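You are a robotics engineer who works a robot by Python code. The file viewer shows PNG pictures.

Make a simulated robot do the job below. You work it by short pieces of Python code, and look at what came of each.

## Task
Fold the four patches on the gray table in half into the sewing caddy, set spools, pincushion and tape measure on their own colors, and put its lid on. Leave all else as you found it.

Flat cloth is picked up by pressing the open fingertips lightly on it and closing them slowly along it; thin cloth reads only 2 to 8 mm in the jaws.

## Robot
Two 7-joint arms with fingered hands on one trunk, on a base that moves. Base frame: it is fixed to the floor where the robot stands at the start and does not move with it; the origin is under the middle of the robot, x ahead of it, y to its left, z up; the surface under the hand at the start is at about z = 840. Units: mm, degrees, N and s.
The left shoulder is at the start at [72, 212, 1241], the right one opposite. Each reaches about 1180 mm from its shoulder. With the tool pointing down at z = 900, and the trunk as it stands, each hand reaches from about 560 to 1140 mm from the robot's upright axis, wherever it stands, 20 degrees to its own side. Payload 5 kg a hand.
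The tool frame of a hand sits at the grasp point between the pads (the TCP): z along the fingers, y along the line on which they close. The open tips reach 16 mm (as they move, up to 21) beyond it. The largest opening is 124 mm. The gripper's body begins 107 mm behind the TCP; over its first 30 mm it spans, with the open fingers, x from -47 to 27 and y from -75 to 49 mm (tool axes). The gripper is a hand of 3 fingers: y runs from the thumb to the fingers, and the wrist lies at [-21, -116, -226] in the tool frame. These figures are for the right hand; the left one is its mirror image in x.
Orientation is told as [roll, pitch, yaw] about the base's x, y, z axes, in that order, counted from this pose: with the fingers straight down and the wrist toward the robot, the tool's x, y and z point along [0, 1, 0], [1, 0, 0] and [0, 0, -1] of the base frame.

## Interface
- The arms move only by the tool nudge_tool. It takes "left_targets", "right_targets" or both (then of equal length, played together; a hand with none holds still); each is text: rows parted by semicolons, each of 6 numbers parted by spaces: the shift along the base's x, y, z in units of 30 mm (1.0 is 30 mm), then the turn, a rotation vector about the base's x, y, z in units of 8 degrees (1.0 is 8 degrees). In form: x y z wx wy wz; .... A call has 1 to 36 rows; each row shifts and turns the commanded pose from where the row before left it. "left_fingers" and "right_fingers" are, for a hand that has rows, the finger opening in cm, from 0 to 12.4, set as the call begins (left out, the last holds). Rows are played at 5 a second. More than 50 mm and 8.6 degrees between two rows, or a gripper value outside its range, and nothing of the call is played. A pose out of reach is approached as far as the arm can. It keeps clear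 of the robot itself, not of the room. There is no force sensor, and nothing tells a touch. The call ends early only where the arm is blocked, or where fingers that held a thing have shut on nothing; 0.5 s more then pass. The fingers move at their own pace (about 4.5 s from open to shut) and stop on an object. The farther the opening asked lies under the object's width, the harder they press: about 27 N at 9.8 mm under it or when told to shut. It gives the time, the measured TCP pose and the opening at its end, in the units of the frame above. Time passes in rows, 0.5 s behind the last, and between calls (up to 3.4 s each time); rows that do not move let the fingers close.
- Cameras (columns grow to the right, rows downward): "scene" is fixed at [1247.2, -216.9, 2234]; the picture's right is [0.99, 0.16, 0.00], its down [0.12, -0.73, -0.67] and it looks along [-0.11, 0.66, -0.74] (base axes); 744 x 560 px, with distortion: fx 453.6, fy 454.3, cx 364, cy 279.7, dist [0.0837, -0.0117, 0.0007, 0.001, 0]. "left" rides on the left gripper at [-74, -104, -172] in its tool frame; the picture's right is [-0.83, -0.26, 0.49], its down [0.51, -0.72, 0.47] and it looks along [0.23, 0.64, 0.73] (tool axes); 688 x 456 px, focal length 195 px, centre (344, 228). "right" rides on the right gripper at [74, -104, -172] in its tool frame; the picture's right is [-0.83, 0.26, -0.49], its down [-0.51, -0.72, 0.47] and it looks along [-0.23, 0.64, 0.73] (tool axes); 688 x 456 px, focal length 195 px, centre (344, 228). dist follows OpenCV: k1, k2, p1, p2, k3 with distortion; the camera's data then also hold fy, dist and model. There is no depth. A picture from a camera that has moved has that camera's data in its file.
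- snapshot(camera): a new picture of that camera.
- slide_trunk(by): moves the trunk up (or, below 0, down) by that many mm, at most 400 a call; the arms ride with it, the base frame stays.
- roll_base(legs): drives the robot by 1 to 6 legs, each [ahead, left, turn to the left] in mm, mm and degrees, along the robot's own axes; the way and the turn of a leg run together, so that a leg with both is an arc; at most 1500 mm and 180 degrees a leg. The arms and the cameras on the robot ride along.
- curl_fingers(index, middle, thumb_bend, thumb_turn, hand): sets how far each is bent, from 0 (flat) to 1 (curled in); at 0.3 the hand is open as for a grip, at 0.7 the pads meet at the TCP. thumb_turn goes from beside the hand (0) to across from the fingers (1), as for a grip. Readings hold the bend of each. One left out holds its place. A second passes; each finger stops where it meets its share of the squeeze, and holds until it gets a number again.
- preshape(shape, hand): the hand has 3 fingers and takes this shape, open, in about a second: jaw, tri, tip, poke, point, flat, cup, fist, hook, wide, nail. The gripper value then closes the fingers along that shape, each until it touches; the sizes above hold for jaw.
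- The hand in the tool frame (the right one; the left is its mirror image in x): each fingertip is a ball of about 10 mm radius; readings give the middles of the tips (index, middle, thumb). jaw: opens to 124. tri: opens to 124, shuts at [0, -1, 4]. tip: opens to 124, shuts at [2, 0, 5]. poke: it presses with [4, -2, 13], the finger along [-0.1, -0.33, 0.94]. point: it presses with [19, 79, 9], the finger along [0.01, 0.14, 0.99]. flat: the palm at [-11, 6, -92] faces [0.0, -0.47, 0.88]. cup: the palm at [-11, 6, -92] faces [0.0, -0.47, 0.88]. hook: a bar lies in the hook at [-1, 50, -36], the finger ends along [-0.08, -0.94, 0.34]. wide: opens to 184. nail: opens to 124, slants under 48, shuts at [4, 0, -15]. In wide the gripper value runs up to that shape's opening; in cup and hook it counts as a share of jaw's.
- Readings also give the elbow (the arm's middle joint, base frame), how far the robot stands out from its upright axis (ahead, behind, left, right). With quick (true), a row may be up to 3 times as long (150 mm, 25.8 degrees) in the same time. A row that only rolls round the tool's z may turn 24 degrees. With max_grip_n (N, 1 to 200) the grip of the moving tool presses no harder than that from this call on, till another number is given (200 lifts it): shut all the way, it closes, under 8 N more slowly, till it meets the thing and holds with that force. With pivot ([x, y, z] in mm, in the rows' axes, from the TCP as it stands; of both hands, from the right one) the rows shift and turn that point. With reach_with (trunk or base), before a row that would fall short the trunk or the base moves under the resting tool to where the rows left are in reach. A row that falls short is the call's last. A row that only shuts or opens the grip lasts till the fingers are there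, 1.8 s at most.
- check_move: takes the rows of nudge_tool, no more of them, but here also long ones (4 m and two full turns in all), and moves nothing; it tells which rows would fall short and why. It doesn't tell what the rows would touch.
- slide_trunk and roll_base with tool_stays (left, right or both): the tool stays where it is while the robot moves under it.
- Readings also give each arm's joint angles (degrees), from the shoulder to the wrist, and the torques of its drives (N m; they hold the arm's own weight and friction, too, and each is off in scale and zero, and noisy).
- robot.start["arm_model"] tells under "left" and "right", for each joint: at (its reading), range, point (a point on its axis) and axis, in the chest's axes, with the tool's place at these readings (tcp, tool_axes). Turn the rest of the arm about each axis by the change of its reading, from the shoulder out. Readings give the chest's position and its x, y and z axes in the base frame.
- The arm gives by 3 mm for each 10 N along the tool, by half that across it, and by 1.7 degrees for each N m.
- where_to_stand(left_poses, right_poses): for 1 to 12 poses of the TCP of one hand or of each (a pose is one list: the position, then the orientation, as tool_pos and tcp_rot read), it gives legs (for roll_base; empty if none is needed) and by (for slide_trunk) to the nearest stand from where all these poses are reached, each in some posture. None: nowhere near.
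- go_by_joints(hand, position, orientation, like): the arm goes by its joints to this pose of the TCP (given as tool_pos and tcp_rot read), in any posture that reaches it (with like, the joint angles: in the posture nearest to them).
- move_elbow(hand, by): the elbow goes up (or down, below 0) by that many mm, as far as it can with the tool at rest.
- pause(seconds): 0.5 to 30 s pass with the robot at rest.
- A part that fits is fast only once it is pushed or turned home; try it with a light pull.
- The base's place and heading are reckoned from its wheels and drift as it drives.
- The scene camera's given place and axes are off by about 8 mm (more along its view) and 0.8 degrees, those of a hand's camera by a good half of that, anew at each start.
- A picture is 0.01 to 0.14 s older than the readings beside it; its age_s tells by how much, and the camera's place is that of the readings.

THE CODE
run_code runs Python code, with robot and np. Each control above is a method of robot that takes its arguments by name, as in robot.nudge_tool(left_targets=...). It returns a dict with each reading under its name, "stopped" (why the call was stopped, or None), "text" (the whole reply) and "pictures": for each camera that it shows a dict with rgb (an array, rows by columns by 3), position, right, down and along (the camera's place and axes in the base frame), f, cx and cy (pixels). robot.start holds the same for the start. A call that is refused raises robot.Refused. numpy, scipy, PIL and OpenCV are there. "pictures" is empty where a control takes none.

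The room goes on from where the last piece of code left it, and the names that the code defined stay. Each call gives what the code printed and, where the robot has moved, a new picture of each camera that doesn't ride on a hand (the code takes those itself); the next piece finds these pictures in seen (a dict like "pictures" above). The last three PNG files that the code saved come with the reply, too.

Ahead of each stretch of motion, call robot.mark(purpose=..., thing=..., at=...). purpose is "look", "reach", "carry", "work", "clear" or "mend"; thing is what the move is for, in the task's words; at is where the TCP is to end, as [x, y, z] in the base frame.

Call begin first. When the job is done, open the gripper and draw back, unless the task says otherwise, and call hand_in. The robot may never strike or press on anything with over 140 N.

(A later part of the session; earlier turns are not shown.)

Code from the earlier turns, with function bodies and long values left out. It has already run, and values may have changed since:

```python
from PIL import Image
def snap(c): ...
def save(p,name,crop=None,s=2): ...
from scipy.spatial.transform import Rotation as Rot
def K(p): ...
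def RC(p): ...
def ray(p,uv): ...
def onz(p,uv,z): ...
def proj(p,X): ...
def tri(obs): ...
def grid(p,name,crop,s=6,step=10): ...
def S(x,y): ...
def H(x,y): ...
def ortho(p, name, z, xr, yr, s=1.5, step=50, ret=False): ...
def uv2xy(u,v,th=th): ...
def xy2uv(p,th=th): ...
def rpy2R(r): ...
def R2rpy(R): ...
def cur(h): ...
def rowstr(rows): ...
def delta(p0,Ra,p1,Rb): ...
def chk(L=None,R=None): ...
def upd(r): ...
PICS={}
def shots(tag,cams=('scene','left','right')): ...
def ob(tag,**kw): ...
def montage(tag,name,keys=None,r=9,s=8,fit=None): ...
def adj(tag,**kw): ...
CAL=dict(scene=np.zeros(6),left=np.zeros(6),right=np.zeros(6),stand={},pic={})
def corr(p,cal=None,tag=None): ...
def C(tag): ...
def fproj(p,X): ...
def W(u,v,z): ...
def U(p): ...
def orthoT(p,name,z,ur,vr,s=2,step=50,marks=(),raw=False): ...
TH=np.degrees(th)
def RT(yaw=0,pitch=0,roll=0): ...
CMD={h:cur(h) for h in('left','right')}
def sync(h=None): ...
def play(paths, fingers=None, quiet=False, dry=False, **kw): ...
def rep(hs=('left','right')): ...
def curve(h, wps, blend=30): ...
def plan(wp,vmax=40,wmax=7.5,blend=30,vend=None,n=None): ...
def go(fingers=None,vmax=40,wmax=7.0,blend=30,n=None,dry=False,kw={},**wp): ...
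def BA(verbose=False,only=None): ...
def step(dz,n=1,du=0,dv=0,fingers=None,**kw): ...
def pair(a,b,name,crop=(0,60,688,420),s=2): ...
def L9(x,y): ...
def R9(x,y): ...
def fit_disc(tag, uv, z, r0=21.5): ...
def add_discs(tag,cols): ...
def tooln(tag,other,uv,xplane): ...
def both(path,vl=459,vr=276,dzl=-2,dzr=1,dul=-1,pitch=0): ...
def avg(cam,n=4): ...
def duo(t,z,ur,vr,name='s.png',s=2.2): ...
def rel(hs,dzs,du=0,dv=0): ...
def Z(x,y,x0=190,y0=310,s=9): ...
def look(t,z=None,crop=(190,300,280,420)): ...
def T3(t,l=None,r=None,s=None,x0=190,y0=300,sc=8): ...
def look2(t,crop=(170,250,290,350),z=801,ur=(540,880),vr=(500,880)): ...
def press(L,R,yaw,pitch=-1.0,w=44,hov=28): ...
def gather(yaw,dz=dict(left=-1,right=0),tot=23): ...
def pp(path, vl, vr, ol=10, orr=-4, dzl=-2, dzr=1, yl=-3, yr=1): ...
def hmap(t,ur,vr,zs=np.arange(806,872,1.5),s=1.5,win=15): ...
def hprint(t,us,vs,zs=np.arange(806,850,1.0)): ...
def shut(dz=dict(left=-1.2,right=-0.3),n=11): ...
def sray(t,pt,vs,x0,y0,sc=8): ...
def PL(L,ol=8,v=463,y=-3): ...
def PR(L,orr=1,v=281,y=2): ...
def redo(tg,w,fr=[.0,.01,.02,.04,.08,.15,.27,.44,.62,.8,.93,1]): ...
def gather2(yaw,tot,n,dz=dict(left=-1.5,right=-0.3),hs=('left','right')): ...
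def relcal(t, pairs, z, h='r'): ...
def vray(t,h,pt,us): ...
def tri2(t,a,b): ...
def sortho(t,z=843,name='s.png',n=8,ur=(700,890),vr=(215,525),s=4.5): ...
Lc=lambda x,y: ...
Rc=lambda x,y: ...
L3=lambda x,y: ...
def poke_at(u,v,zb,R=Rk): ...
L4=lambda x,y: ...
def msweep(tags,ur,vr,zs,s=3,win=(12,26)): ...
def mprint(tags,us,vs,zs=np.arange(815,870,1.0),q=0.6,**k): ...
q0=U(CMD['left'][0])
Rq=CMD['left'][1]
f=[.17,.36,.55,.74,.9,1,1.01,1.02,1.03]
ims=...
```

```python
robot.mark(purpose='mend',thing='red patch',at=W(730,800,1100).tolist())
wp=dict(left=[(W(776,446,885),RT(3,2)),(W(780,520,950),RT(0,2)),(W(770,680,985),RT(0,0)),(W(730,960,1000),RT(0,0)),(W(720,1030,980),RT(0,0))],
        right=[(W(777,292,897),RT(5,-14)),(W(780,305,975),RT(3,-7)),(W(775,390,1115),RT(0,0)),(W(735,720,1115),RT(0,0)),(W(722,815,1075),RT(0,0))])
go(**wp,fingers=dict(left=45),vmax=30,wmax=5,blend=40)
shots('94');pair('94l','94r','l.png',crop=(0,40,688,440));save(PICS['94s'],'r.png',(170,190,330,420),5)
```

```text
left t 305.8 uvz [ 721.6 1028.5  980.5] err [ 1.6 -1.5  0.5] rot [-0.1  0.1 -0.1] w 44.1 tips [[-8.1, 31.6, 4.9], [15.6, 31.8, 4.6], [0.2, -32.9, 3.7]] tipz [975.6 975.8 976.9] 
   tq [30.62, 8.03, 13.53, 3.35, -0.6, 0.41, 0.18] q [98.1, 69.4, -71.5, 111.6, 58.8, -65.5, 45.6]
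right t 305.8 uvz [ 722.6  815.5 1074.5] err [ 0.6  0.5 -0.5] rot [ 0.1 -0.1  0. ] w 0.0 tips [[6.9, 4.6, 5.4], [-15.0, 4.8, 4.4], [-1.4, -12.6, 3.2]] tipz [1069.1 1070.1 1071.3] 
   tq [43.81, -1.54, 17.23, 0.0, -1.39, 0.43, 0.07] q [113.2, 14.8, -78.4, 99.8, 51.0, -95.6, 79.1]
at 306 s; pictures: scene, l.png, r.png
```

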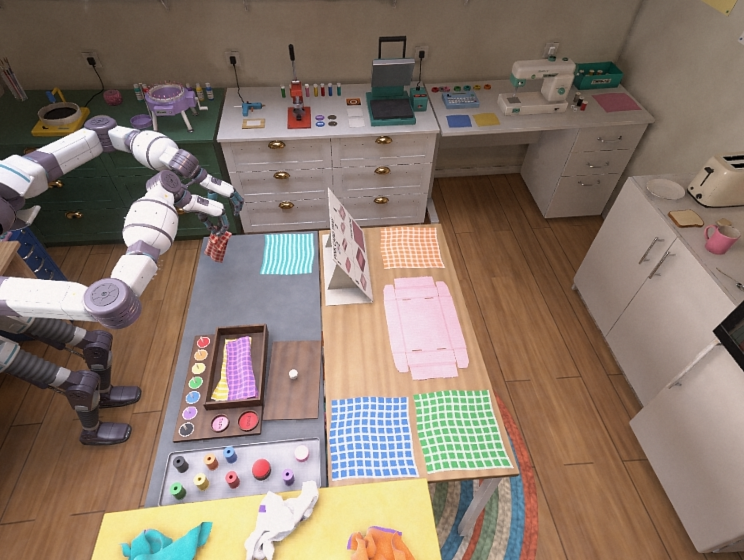

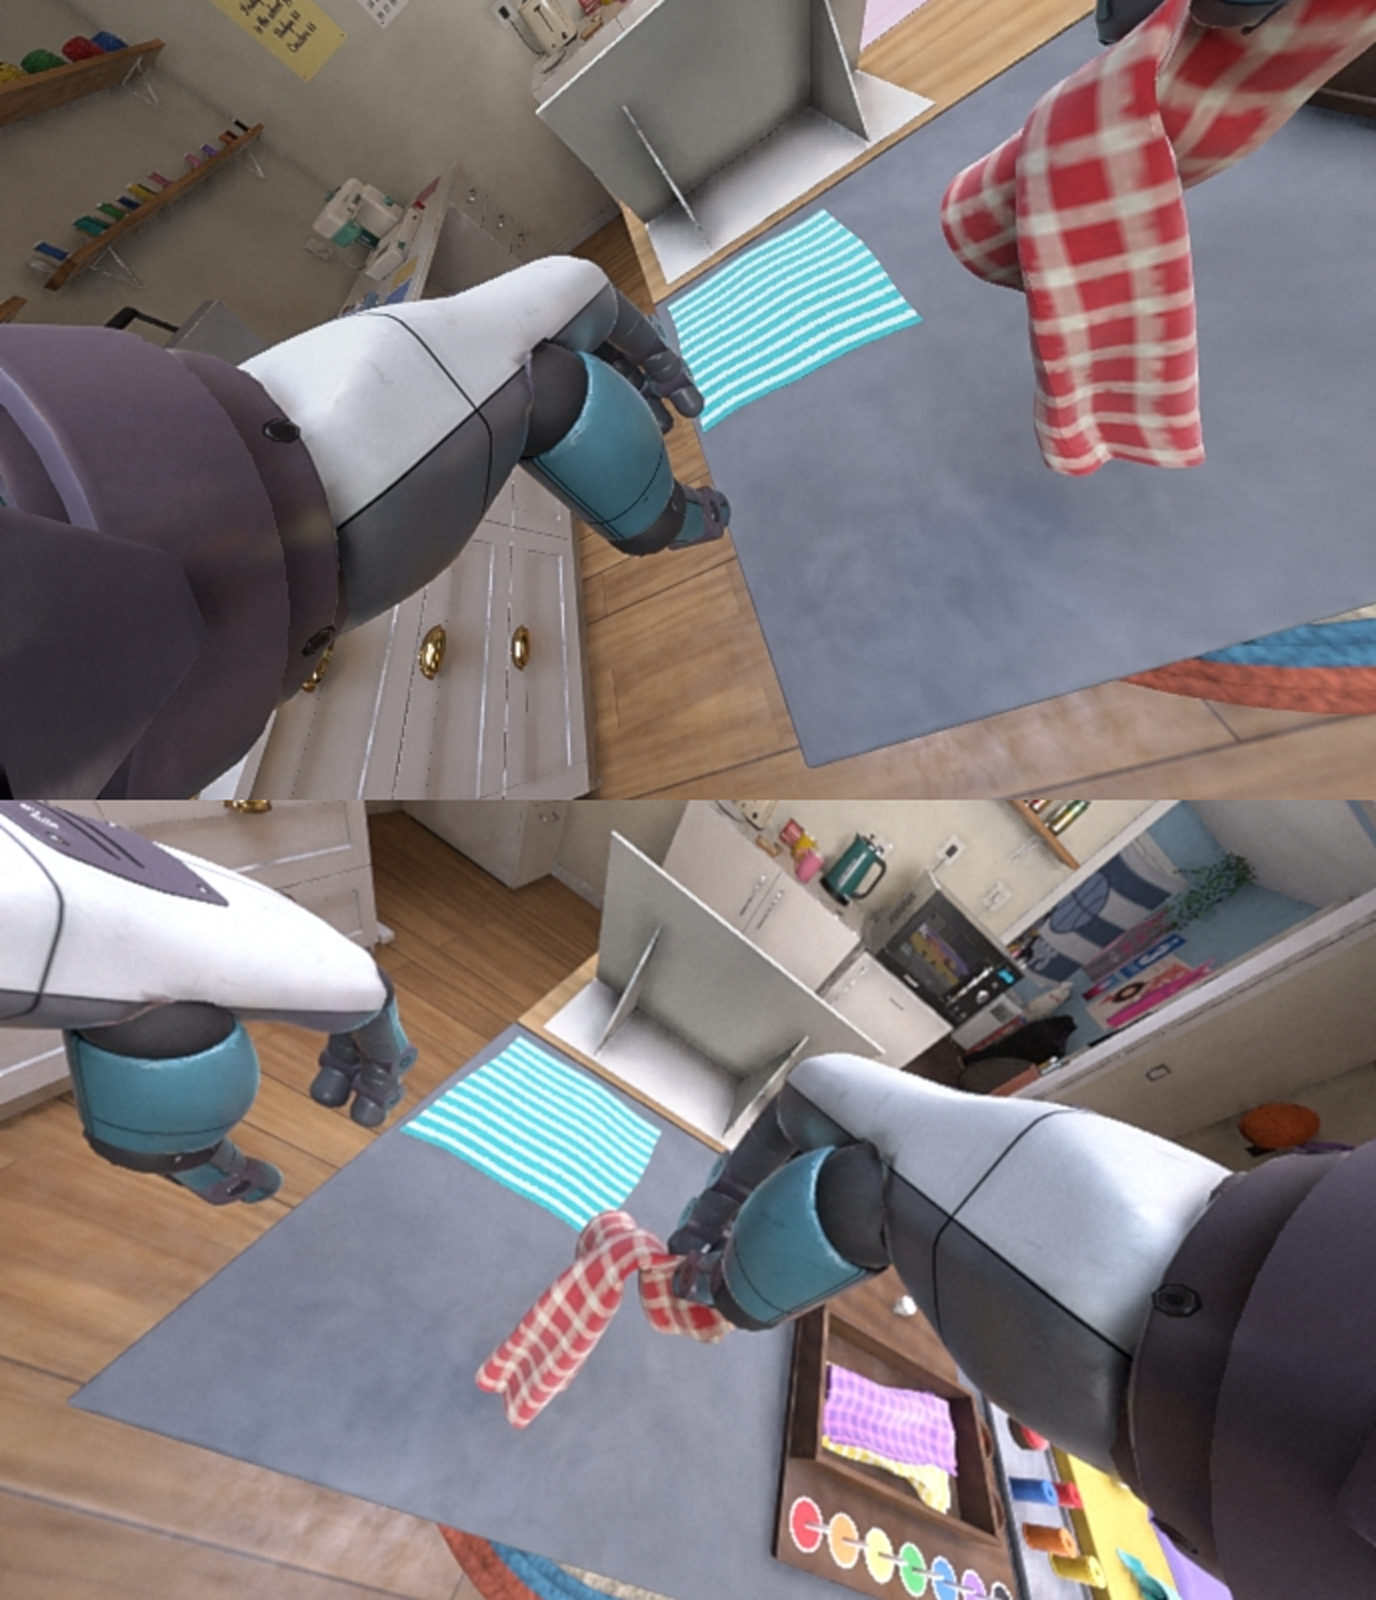

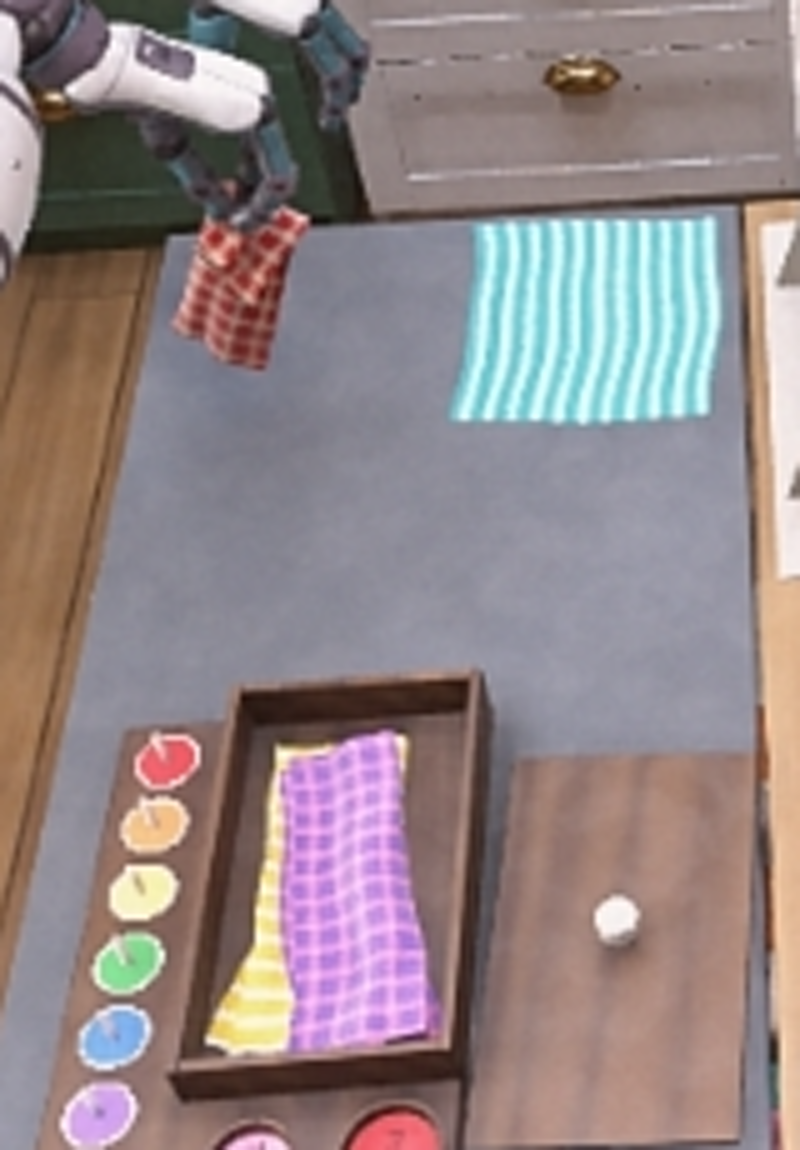

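```python
for h in 'lr':CAL['pic'].setdefault('94'+h,CAL['pic']['9'+h])
save(avg('scene',10),'r.png',(196,220,240,270),20)
save(avg('right',4),'s.png',(225,235,385,365),8)
save(avg('left',4),'l.png',(455,0,688,290),4)
print(U(C('94l')['position']),U(C('94r')['position']),U(C('94s')['position']))
```

```text
[ 616.8  957.9 1158.4] [ 620.4  886.8 1239.8] [1151.3 -509.7 2231.8]
at 308 s; pictures: r.png, s.png, l.png
```

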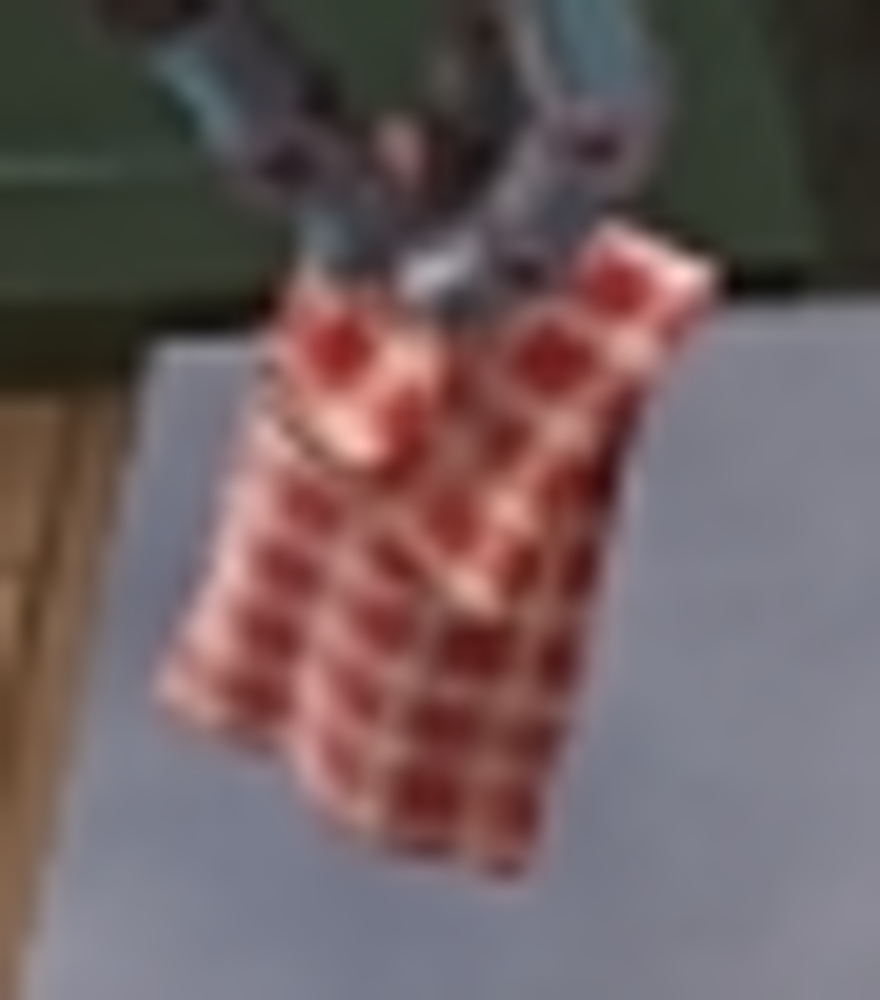

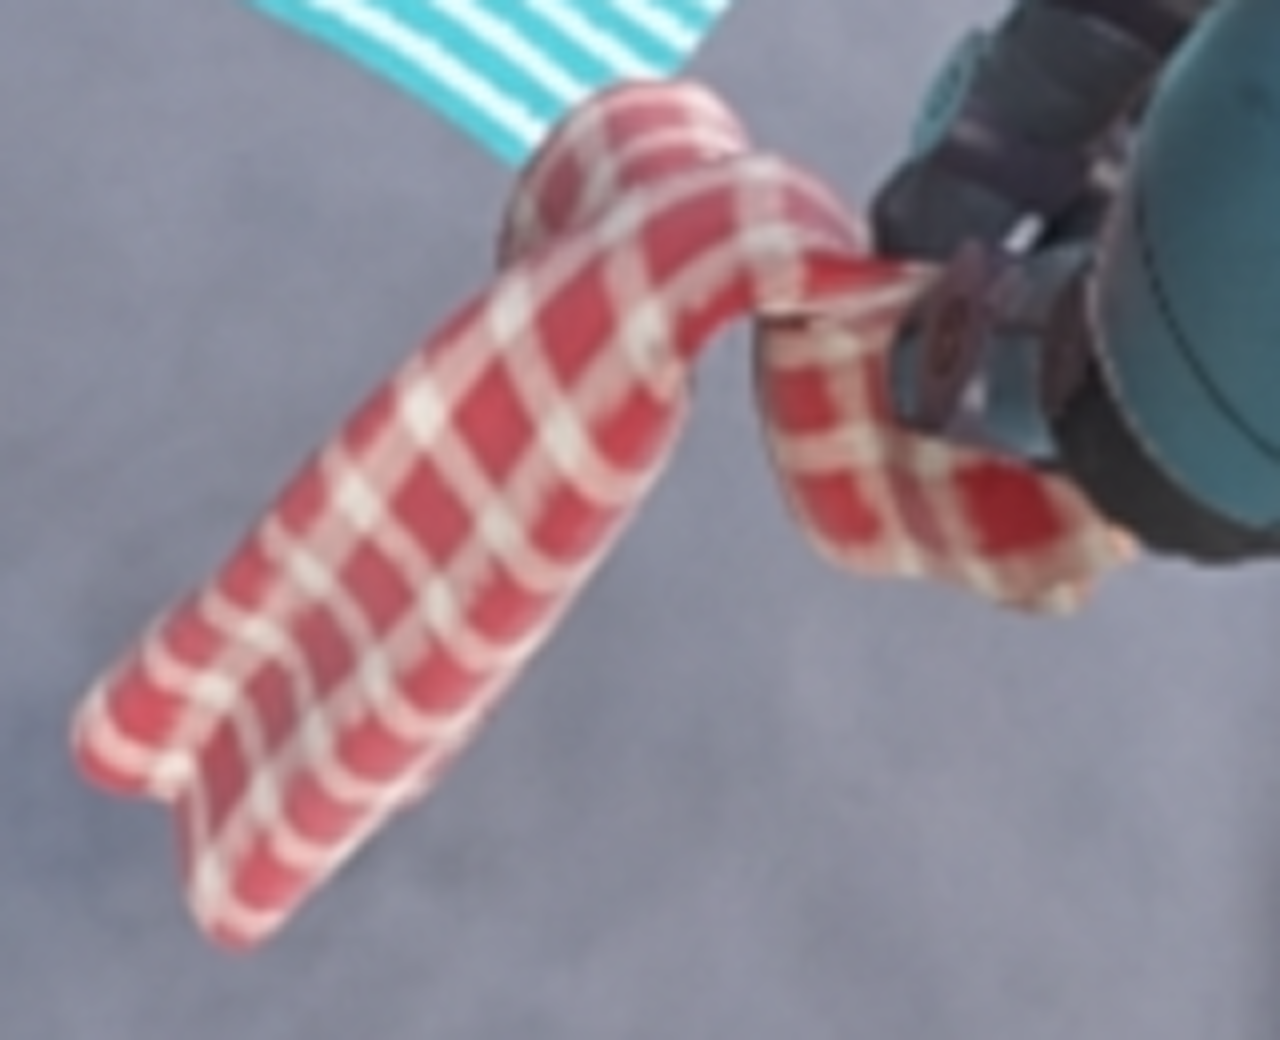

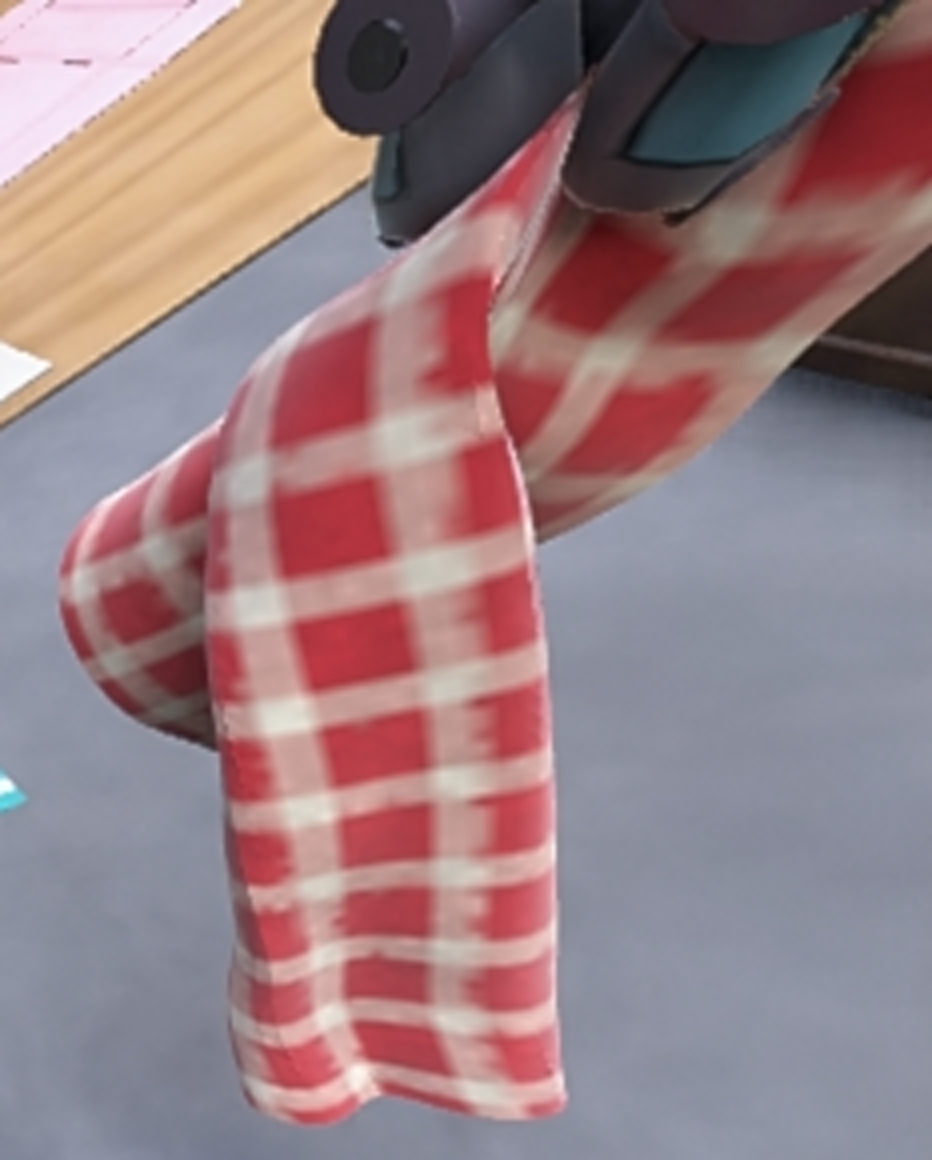

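```python
Lq=lambda x,y:Z(x,y,455,0,4);Rq_=lambda x,y:Z(x,y,225,235,8);Sq=lambda x,y:Z(x,y,196,220,20)
for nm,(a,b) in dict(front=((562,1110),(242,948)),B=((490,1100),(205,890)),A=((362,1085),(172,770)),crest=((255,1100),(80,740)),A3=((335,950),(258,632)),B3=((452,950),(375,675)),A6=((285,715),(420,412)),B6=((447,690),(560,440))).items():
    print(nm,*tri2('94',Lq(*a),Rq_(*b)))
X,e=tri([(C('94l'),Lq(562,1110)),(C('94r'),Rq_(242,948)),(C('94s'),Sq(158,695))]);print(U(X),e)
for nm,pt in dict(front=(158,695),mid=(290,762),mid2=(370,835),corner=(525,878),top=(715,270),RN=(490,610)).items(): print(nm,sray('94',pt,[790,810,830,850,870],196,220,20))
```

```text
front [635.2 841.4 917.4] [[1.0, 0.7], [0.3, -0.6]]
B [640.5 851.9 923.5] [[1.4, 1.0], [0.4, -0.9]]
A [653.4 865.5 918.7] [[0.4, 0.3], [0.1, -0.3]]
crest [656.5 881.8 913. ] [[4.4, 3.1], [1.1, -3.3]]
A3 [669.8 867.4 962.7] [[1.1, 0.7], [0.2, -0.7]]
B3 [669.4 845.6 946.7] [[-4.6, -3.3], [-1.2, 3.0]]
A6 [ 694.2  866.4 1012.6] [[2.0, 0.8], [0.2, -1.2]]
B6 [ 695.1  844.1 1005.3] [[-8.1, -4.5], [-1.4, 4.7]]
[635.  842.5 920.6] [array([1.7, 0.4]), array([-0.2, -0.7]), array([0., 0.])]
front [[655.0, 790.0, 971.7], [647.4, 810.0, 952.3], [639.7, 830.0, 932.9], [632.1, 850.0, 913.5], [624.5, 870.0, 894.1]]
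mid [[674.7, 790.0, 951.6], [667.4, 810.0, 931.9], [660.1, 830.0, 912.2], [652.7, 850.0, 892.5], [645.4, 870.0, 872.8]]
mid2 [[684.8, 790.0, 930.2], [677.6, 810.0, 910.2], [670.4, 830.0, 890.2], [663.2, 850.0, 870.1], [656.1, 870.0, 850.1]]
corner [[711.1, 790.0, 915.6], [704.3, 810.0, 895.4], [697.6, 830.0, 875.1], [690.8, 850.0, 854.9], [684.0, 870.0, 834.6]]
top [[781.0, 790.0, 1072.9], [775.3, 810.0, 1055.0], [769.6, 830.0, 1037.2], [763.9, 850.0, 1019.4], [758.2, 870.0, 1001.5]]
RN [[721.2, 790.0, 989.2], [714.5, 810.0, 970.1], [707.9, 830.0, 951.0], [701.3, 850.0, 931.9], [694.7, 870.0, 912.7]]
at 308 s; pictures: none, as the robot has not moved
```

```python
def RL(roll,yaw=0,pitch=0): # roll about the table's u axis after pitch, then yaw
    return Rot.from_euler('z',TH+yaw,degrees=True).as_matrix()@Rot.from_euler('x',roll,degrees=True).as_matrix()@rpy2R([0,pitch,0])
print(U(RL(-90)[:,2]),U(RL(-90)[:,0]),U(RL(-90)[:,1]))
for (u,v,z,y) in [(740,720,1150,105),(760,650,1150,105),(800,650,1150,105),(740,720,1150,85)]:
    pl=plan(dict(right=[(W(u,v,z),RT(y,0))],left=[(W(u+5,v+130,z-155),RL(-85))]),vmax=35,wmax=8)
    print(u,v,z,y,play(pl,dry=True),len(pl['left']))
for h in ('left','right'): print([j['range'] for j in robot.start['arm_model'][h]['joints']] if isinstance(robot.start['arm_model'][h],dict) and 'joints' in robot.start['arm_model'][h] else robot.start['arm_model'][h])
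```

```text
[ 0. -1. -0.] [ 0.  0. -1.] [1. 0. 0.]
740 720 1150 105 every row is in reach 15
760 650 1150 105 every row is in reach 15
800 650 1150 105 every row is in reach 15
740 720 1150 85 every row is in reach 13
{'at': [51.37, 39.48, 10.25, 111.92, 41.48, -100.51, 6.08], 'range': [[-66.0, 170.0], [-23.0, 147.0], [-147.0, 147.0], [2.0, 144.0], [-164.0, 164.0], [-115.0, 115.0], [-172.0, 172.0]], 'point': [[20.0, 127.9, 0.0], [20.0, 211.7, 0.0], [106.5, 303.0, -69.1], [327.3, 520.9, -200.3], [391.6, 528.3, -69.7], [470.5, 495.3, 218.2], [520.0, 495.2, 194.1]], 'axis': [[0.0, -1.0, 0.0], [0.6242, 0.0, 0.7812], [-0.603, -0.6359, 0.4818], [0.5999, -0.7595, -0.2516], [-0.2628, 0.1099, -0.9586], [-0.0511, -0.9937, -0.1], [-0.8994, 0.0022, 0.4372]], 'slides': [False, False, False, False, False, False, False], 'tcp': [676.2, 473.7, 70.0], 'tool_axes': [[0.0048, 1.0, 0.0047], [0.8904, -0.0064, 0.4551], [0.4552, 0.002, -0.8904]]}
{'at': [44.18, -14.75, -11.1, 133.69, -19.13, -114.7, -2.16], 'range': [[-66.0, 170.0], [-23.0, 147.0], [-147.0, 147.0], [2.0, 144.0], [-164.0, 164.0], [-115.0, 115.0], [-172.0, 172.0]], 'point': [[20.0, -128.0, 0.0], [20.0, -211.7, 0.0], [116.7, -175.2, -99.5], [366.5, -83.3, -305.9], [403.2, -77.9, -165.0], [408.8, -90.2, 135.0], [458.3, -90.1, 111.1]], 'axis': [[0.0, -1.0, 0.0], [-0.7171, 0.0, -0.697], [0.674, 0.2546, -0.6935], [0.3122, -0.949, -0.045], [0.0186, -0.0413, 0.999], [-0.0164, -0.999, -0.0409], [0.9005, 0.0031, -0.4349]], 'slides': [False, False, False, False, False, False, False], 'tcp': [614.9, -67.9, -12.4], 'tool_axes': [[0.0, 1.0, 0.0069], [0.8893, -0.0031, 0.4574], [0.4574, 0.0062, -0.8893]]}
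at 308 s; pictures: scene
```

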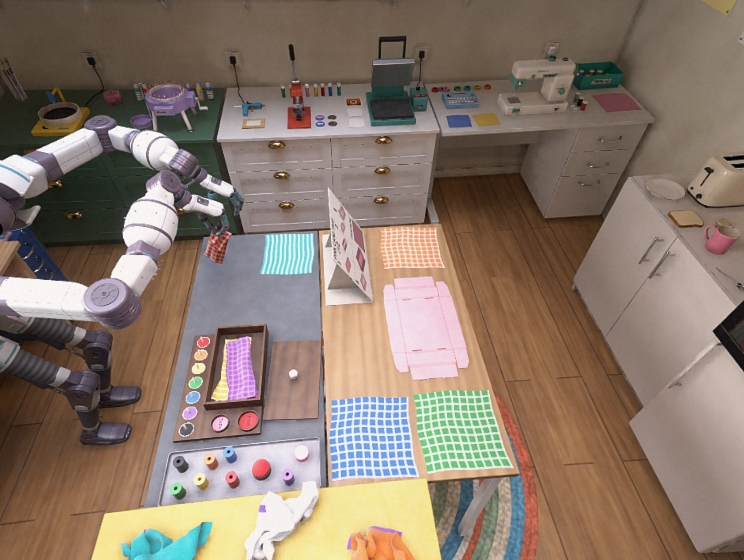

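```python
robot.mark(purpose='mend',thing='red patch',at=W(768,735,995).tolist())
go(right=[(W(760,650,1150),RT(105,0))],left=[(W(745,930,1000),RL(-45)),(W(768,735,995),RL(-85))],fingers=dict(left=56),vmax=32,wmax=7,blend=40)
def lk(t,crop,s=6):
    shots(t);pair(t+'l',t+'r','l.png',crop=(0,40,688,440));save(avg('scene',5),'r.png',crop,s)
    for h in'lr':CAL['pic'].setdefault(t+h,CAL['pic']['9'+h])
lk('95',(170,200,290,340),8)
```

```text
Traceback (most recent call last):
  File "code164", line 2, in <module>
    go(right=[(W(760,650,1150),RT(105,0))],left=[(W(745,930,1000),RL(-45)),(W(768,735,995),RL(-85))],fingers=dict(left=56),vmax=32,wmax=7,blend=40)
    ~~^^^^^^^^^^^^^^^^^^^^^^^^^^^^^^^^^^^^^^^^^^^^^^^^^^^^^^^^^^^^^^^^^^^^^^^^^^^^^^^^^^^^^^^^^^^^^^^^^^^^^^^^^^^^^^^^^^^^^^^^^^^^^^^^^^^^^^^^^^^^^
  File "code10", line 53, in go
    pl=plan(wp,vmax,wmax,blend,n=n)
  File "code10", line 44, in plan
    p=lin(x)
  File "code10", line 41, in <lambda>
    Pp,sl=D[h];lin=lambda x:np.array([np.interp(x,s,Pp[:,j]) for j in range(3)])
                                      ~~~~~~~~~^^^^^^^^^^^^^
ValueError: fp and xp are not of the same length.
at 308 s; pictures: none, as the robot has not moved
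```

```python
go(right=[(W(742,725,1115),RT(55,0)),(W(760,650,1150),RT(105,0))],left=[(W(745,930,1000),RL(-45)),(W(768,735,995),RL(-85))],fingers=dict(left=56),vmax=32,wmax=7,blend=40)
def lk(t,crop,s=6):
    shots(t);pair(t+'l',t+'r','l.png',crop=(0,40,688,440));save(avg('scene',5),'r.png',crop,s)
    for h in'lr':CAL['pic'].setdefault(t+h,CAL['pic']['9'+h])
lk('95',(170,200,290,340),8)
```

```text
right t 312.3 uvz [ 760.5  650.7 1149.8] err [ 0.5  0.7 -0.2] rot [-0.  -0.1  0. ] w 0.0 tips [[7.0, 4.1, 5.3], [-15.0, 4.8, 4.4], [-3.4, -11.2, 2.5]] tipz [1144.5 1145.4 1147.3] 
   tq [47.74, -1.22, 14.71, 2.05, 0.92, 0.51, -0.05] q [111.4, 26.3, -62.7, 76.2, 109.1, -90.8, -52.0]
left t 312.3 uvz [769.7 734.4 995.1] err [ 1.7 -0.6  0.1] rot [ 0.1  0.  -0.2] w 54.2 tips [[-8.0, 36.9, 4.9], [15.1, 36.9, 4.7], [0.3, -38.9, 3.9]] tipz [1002.6  979.6  994.5] 
   tq [33.88, 12.7, 12.37, 11.82, 0.57, 0.45, -0.02] q [65.7, 47.5, -48.9, 99.2, 121.9, -16.7, 23.2]
at 314 s; pictures: scene, l.png, r.png
```

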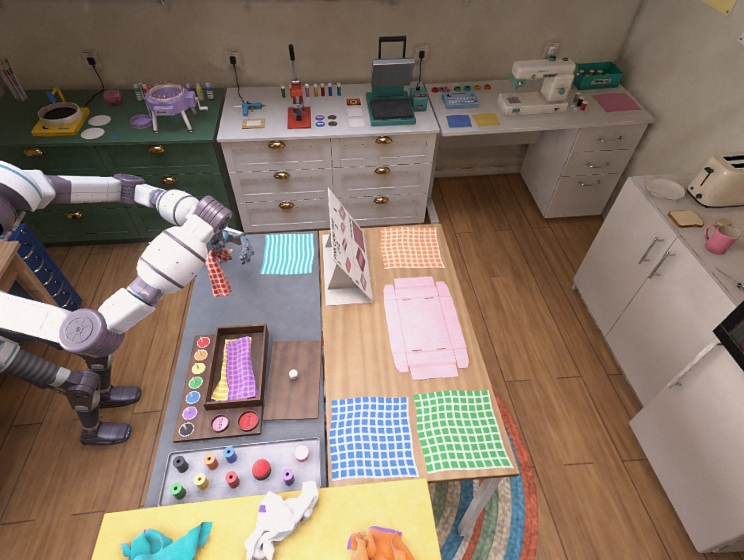

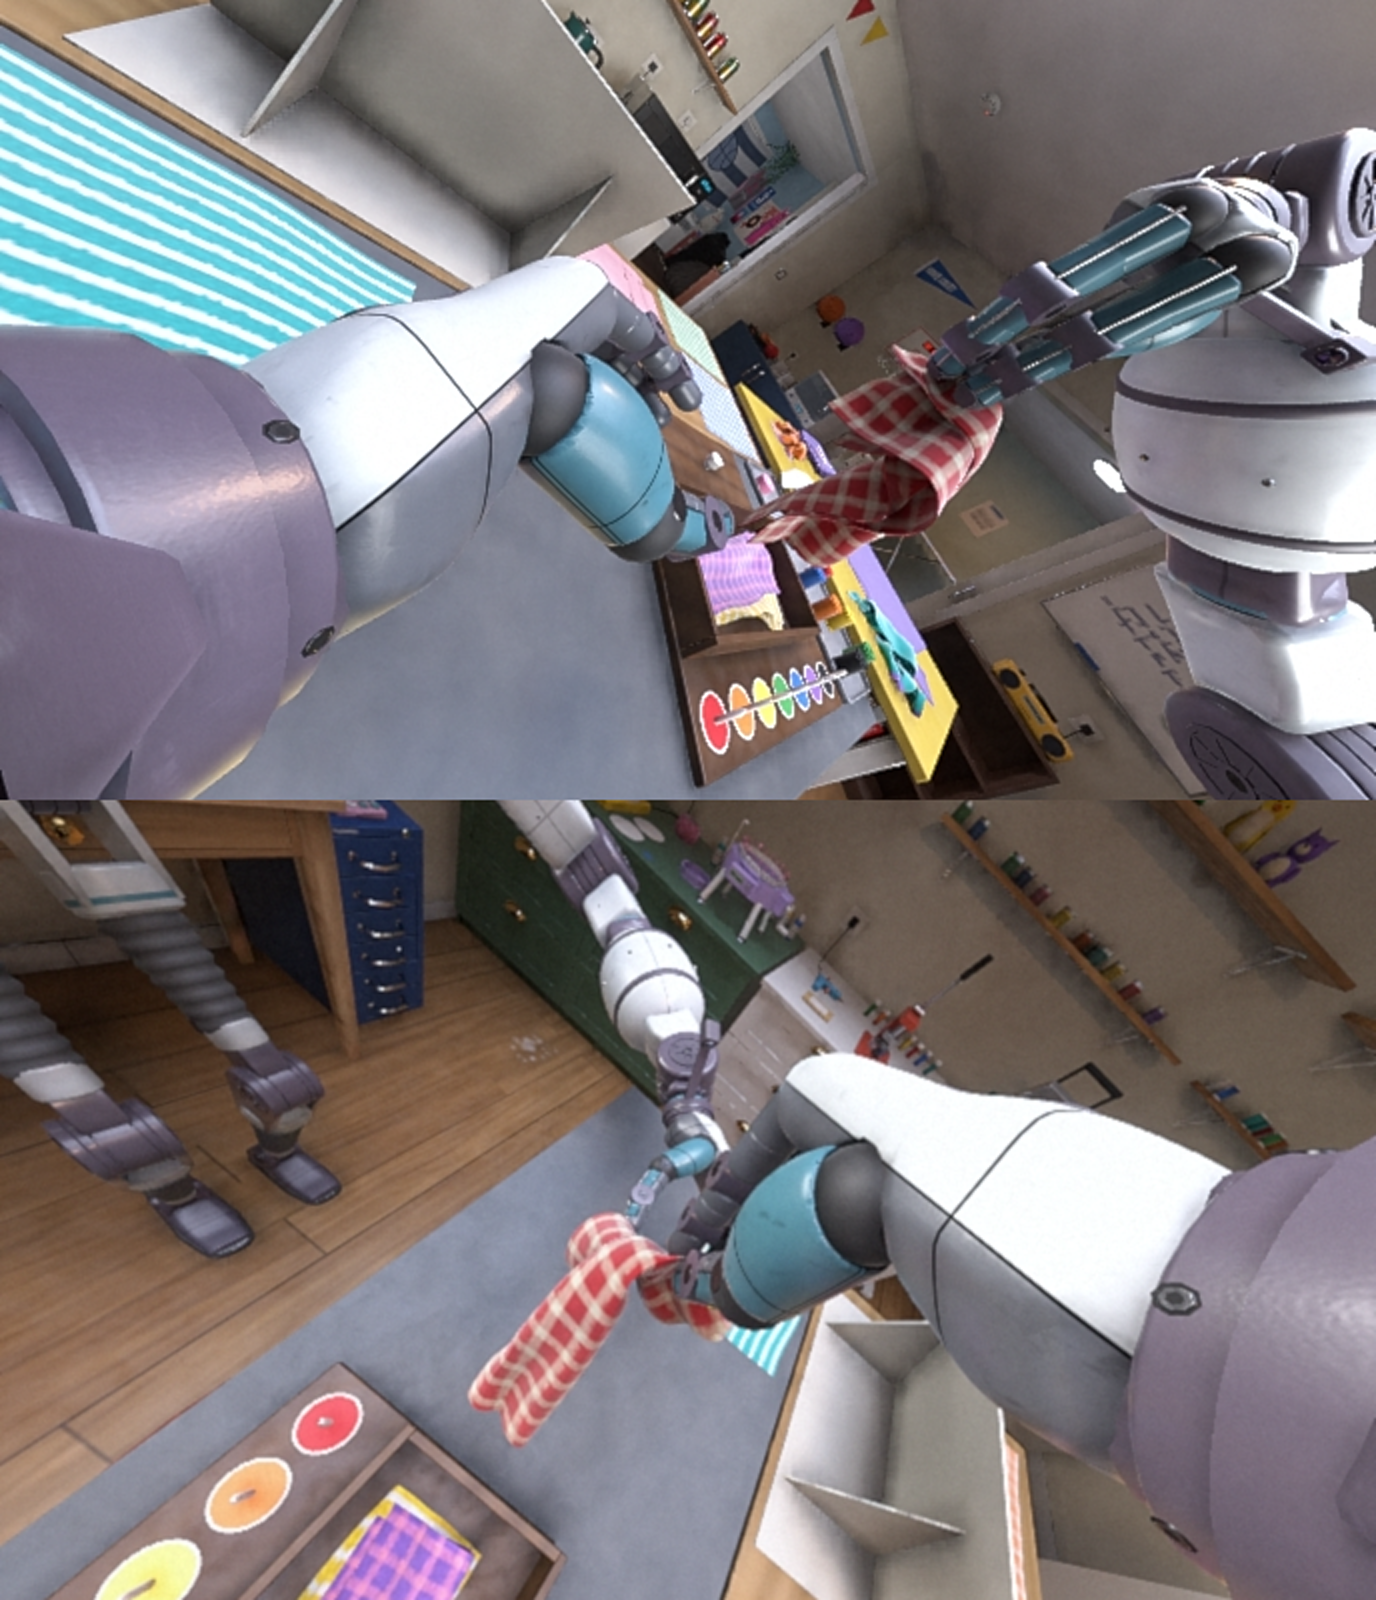

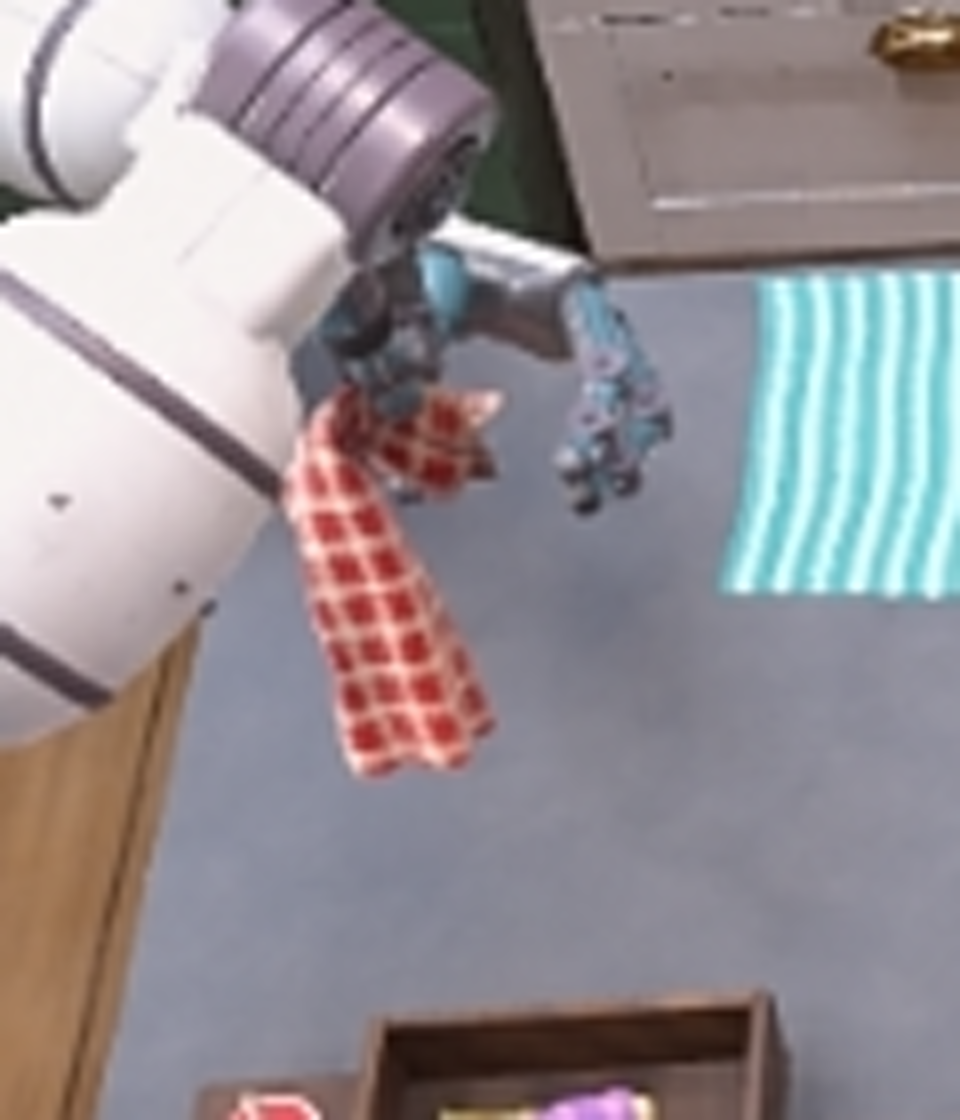

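```python
a=avg('left',8)
rgb=a['rgb'] if isinstance(a,dict) else a
im=np.clip(255*(np.asarray(rgb,float)/255)**0.65,0,255).astype(np.uint8)
Image.fromarray(im).crop((350,200,510,335)).resize((1440,1215),Image.BICUBIC).save('l.png')
save(avg('right',4),'s.png',(225,235,385,375),7)
save(avg('scene',10),'r.png',(200,244,240,302),18)
print(U(C('95l')['position']),U(C('95r')['position']))
```

```text
[ 665.4  903.2 1082.5] [ 715.7  532.8 1314.5]
at 314 s; pictures: l.png, s.png, r.png
```

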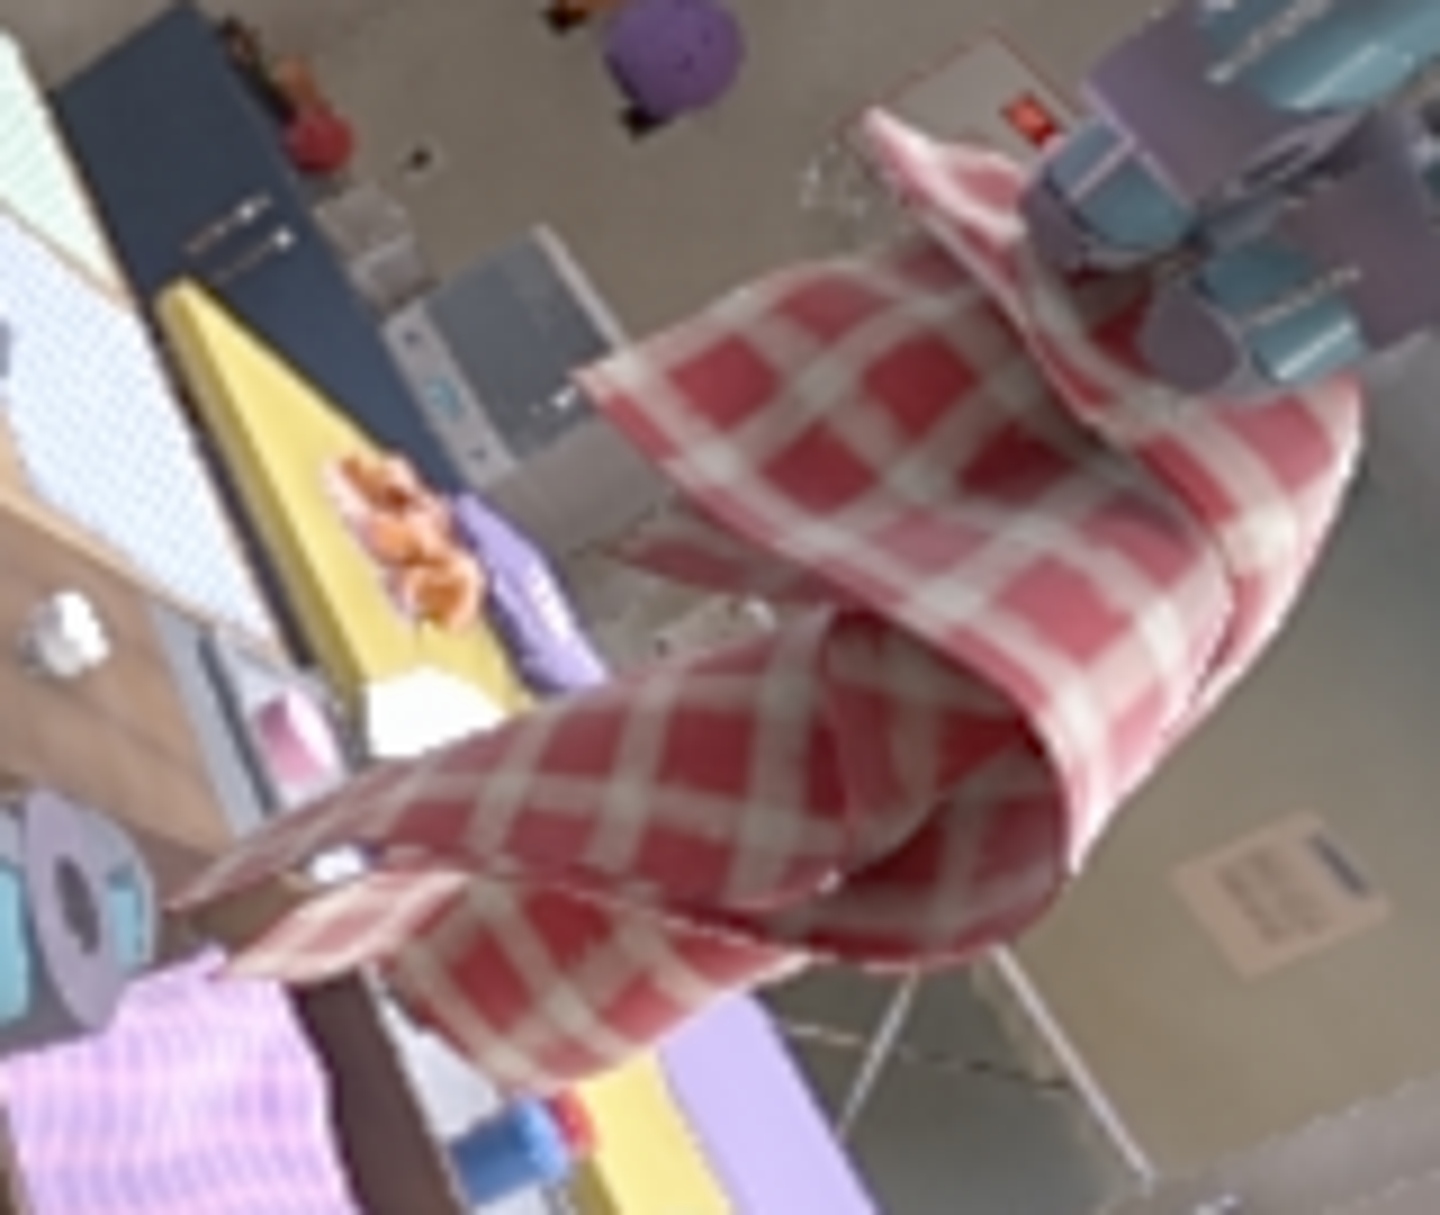

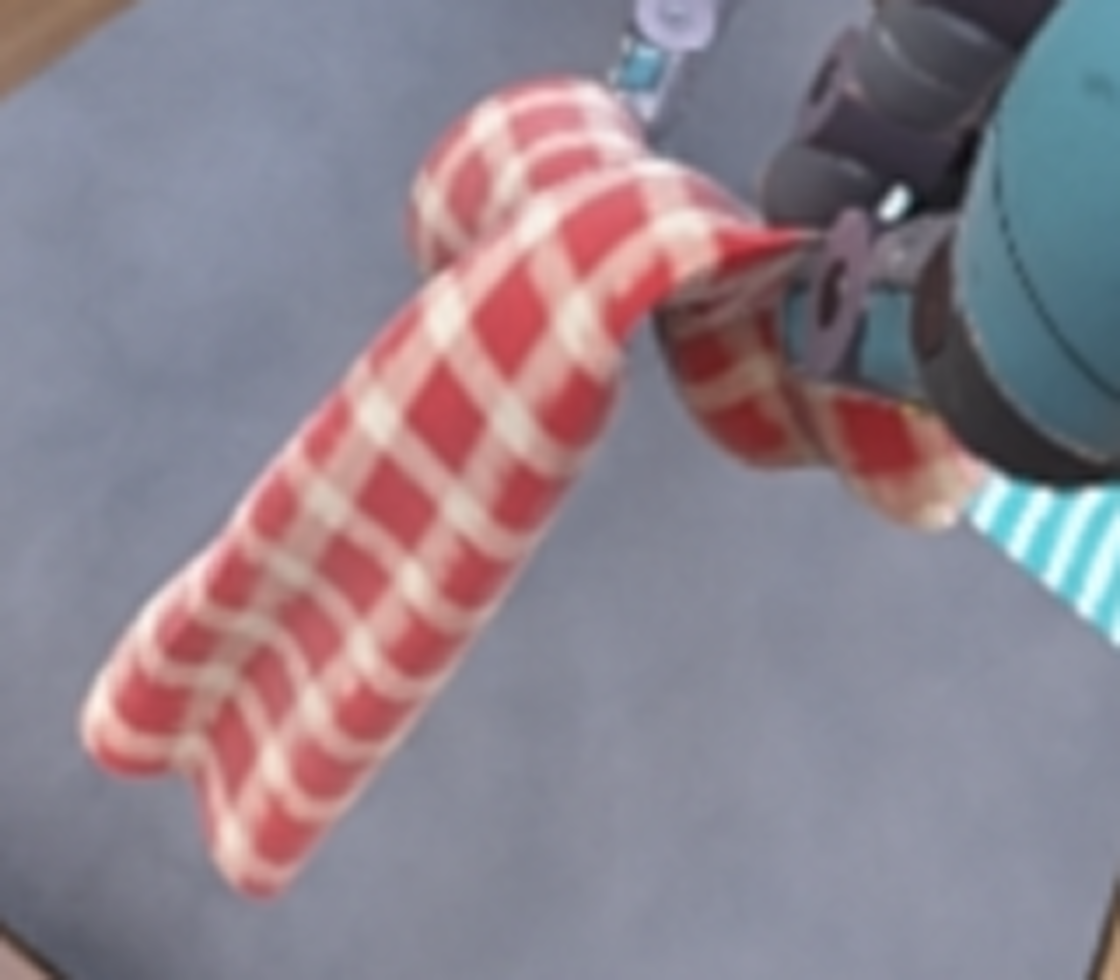

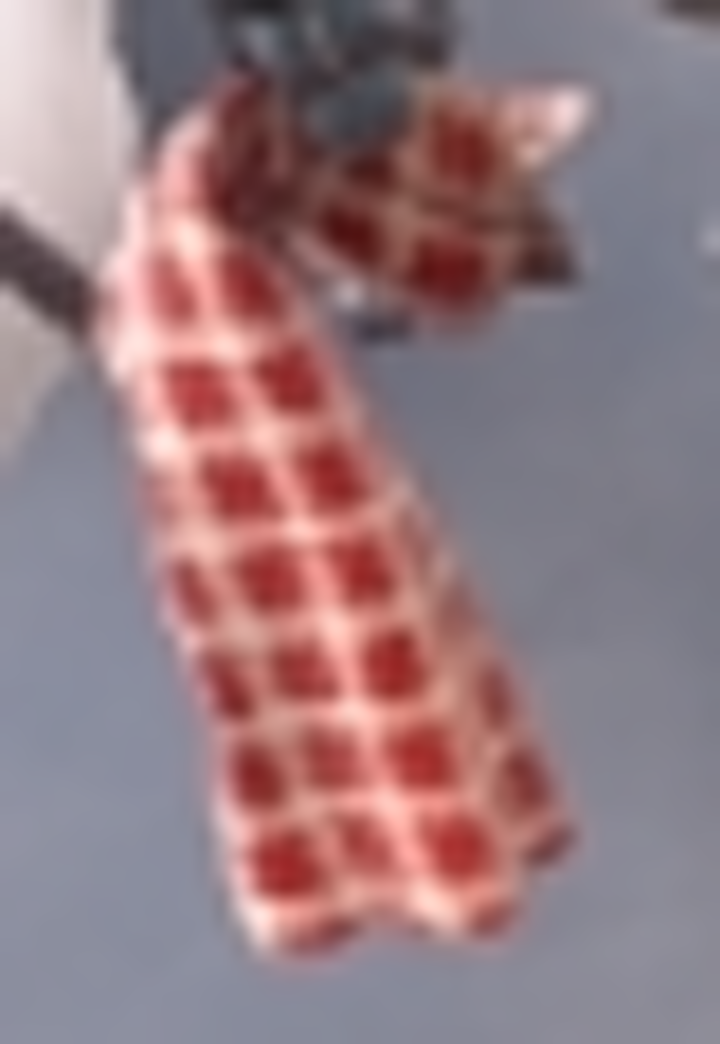

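```python
Lq=lambda x,y:Z(x,y,350,200,9);Rq_=lambda x,y:Z(x,y,225,235,7);Sq=lambda x,y:Z(x,y,200,244,18)
def vr_(tag,uv,vs):
    o,d=ray(C(tag),uv);o=U(o);d=U(d);return [np.round(o+(v-o[1])/d[1]*d,1).tolist() for v in vs]
for nm,pt in dict(c1=(170,905),c2=(215,975),mid=(400,860),e1=(620,860),e2=(835,880),crest=(540,1090),hem=(390,965),top=(820,600),FR=(570,375),NR=(590,545)).items(): print(nm,vr_('95l',Lq(*pt),[570,600,620,640,660]))
for nm,(b,c) in dict(front=((268,897),(470,938)),crest=((130,778),(300,955)),A=((190,760),(385,905))).items():
    X,e=tri([(C('95r'),Rq_(*b)),(C('95s'),Sq(*c))]);print(nm,U(X),np.round(e,1).tolist(),(np.array(proj(C('95l'),X)).ravel()-[350,200]+.5)*9)
print(sray('95',(572,848),[570,590,610,630],200,244,18))
```

```text
c1 [[782.8, 570.0, 940.7], [772.2, 600.0, 953.4], [765.2, 620.0, 961.9], [758.2, 640.0, 970.4], [751.1, 660.0, 979.0]]
c2 [[766.8, 570.0, 944.7], [757.7, 600.0, 957.1], [751.6, 620.0, 965.4], [745.5, 640.0, 973.7], [739.4, 660.0, 981.9]]
mid [[770.3, 570.0, 988.4], [760.9, 600.0, 996.8], [754.6, 620.0, 1002.5], [748.3, 640.0, 1008.1], [742.0, 660.0, 1013.8]]
e1 [[753.3, 570.0, 1025.1], [745.4, 600.0, 1030.3], [740.1, 620.0, 1033.7], [734.8, 640.0, 1037.2], [729.6, 660.0, 1040.6]]
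e2 [[736.0, 570.0, 1055.0], [729.6, 600.0, 1057.5], [725.4, 620.0, 1059.1], [721.1, 640.0, 1060.8], [716.9, 660.0, 1062.4]]
crest [[725.7, 570.0, 994.4], [720.2, 600.0, 1002.3], [716.6, 620.0, 1007.6], [713.0, 640.0, 1012.9], [709.4, 660.0, 1018.2]]
hem [[754.4, 570.0, 978.4], [746.4, 600.0, 987.8], [741.0, 620.0, 994.0], [735.7, 640.0, 1000.3], [730.3, 660.0, 1006.5]]
top [[777.4, 570.0, 1077.9], [767.3, 600.0, 1078.3], [760.6, 620.0, 1078.6], [753.9, 640.0, 1078.8], [747.2, 660.0, 1079.1]]
FR [[839.6, 570.0, 1062.1], [823.9, 600.0, 1063.9], [813.5, 620.0, 1065.2], [803.0, 640.0, 1066.4], [792.5, 660.0, 1067.6]]
NR [[806.5, 570.0, 1048.4], [793.8, 600.0, 1051.5], [785.3, 620.0, 1053.5], [776.8, 640.0, 1055.6], [768.4, 660.0, 1057.6]]
front [771.5 553.3 996.5] [[-2.5, -0.0], [0.8, -0.5]] [466.2 851.7]
crest [738.3 554.1 993.2] [[-2.1, -0.2], [0.7, -0.4]] [ 529.6 1029.4]
A [748.9 564.2 991.8] [[1.4, 0.1], [-0.5, 0.3]] [477.9 968.8]
[[787.1, 570.0, 999.5], [780.4, 590.0, 976.7], [773.6, 610.0, 953.9], [766.9, 630.0, 931.0]]
at 314 s; pictures: none, as the robot has not moved
```

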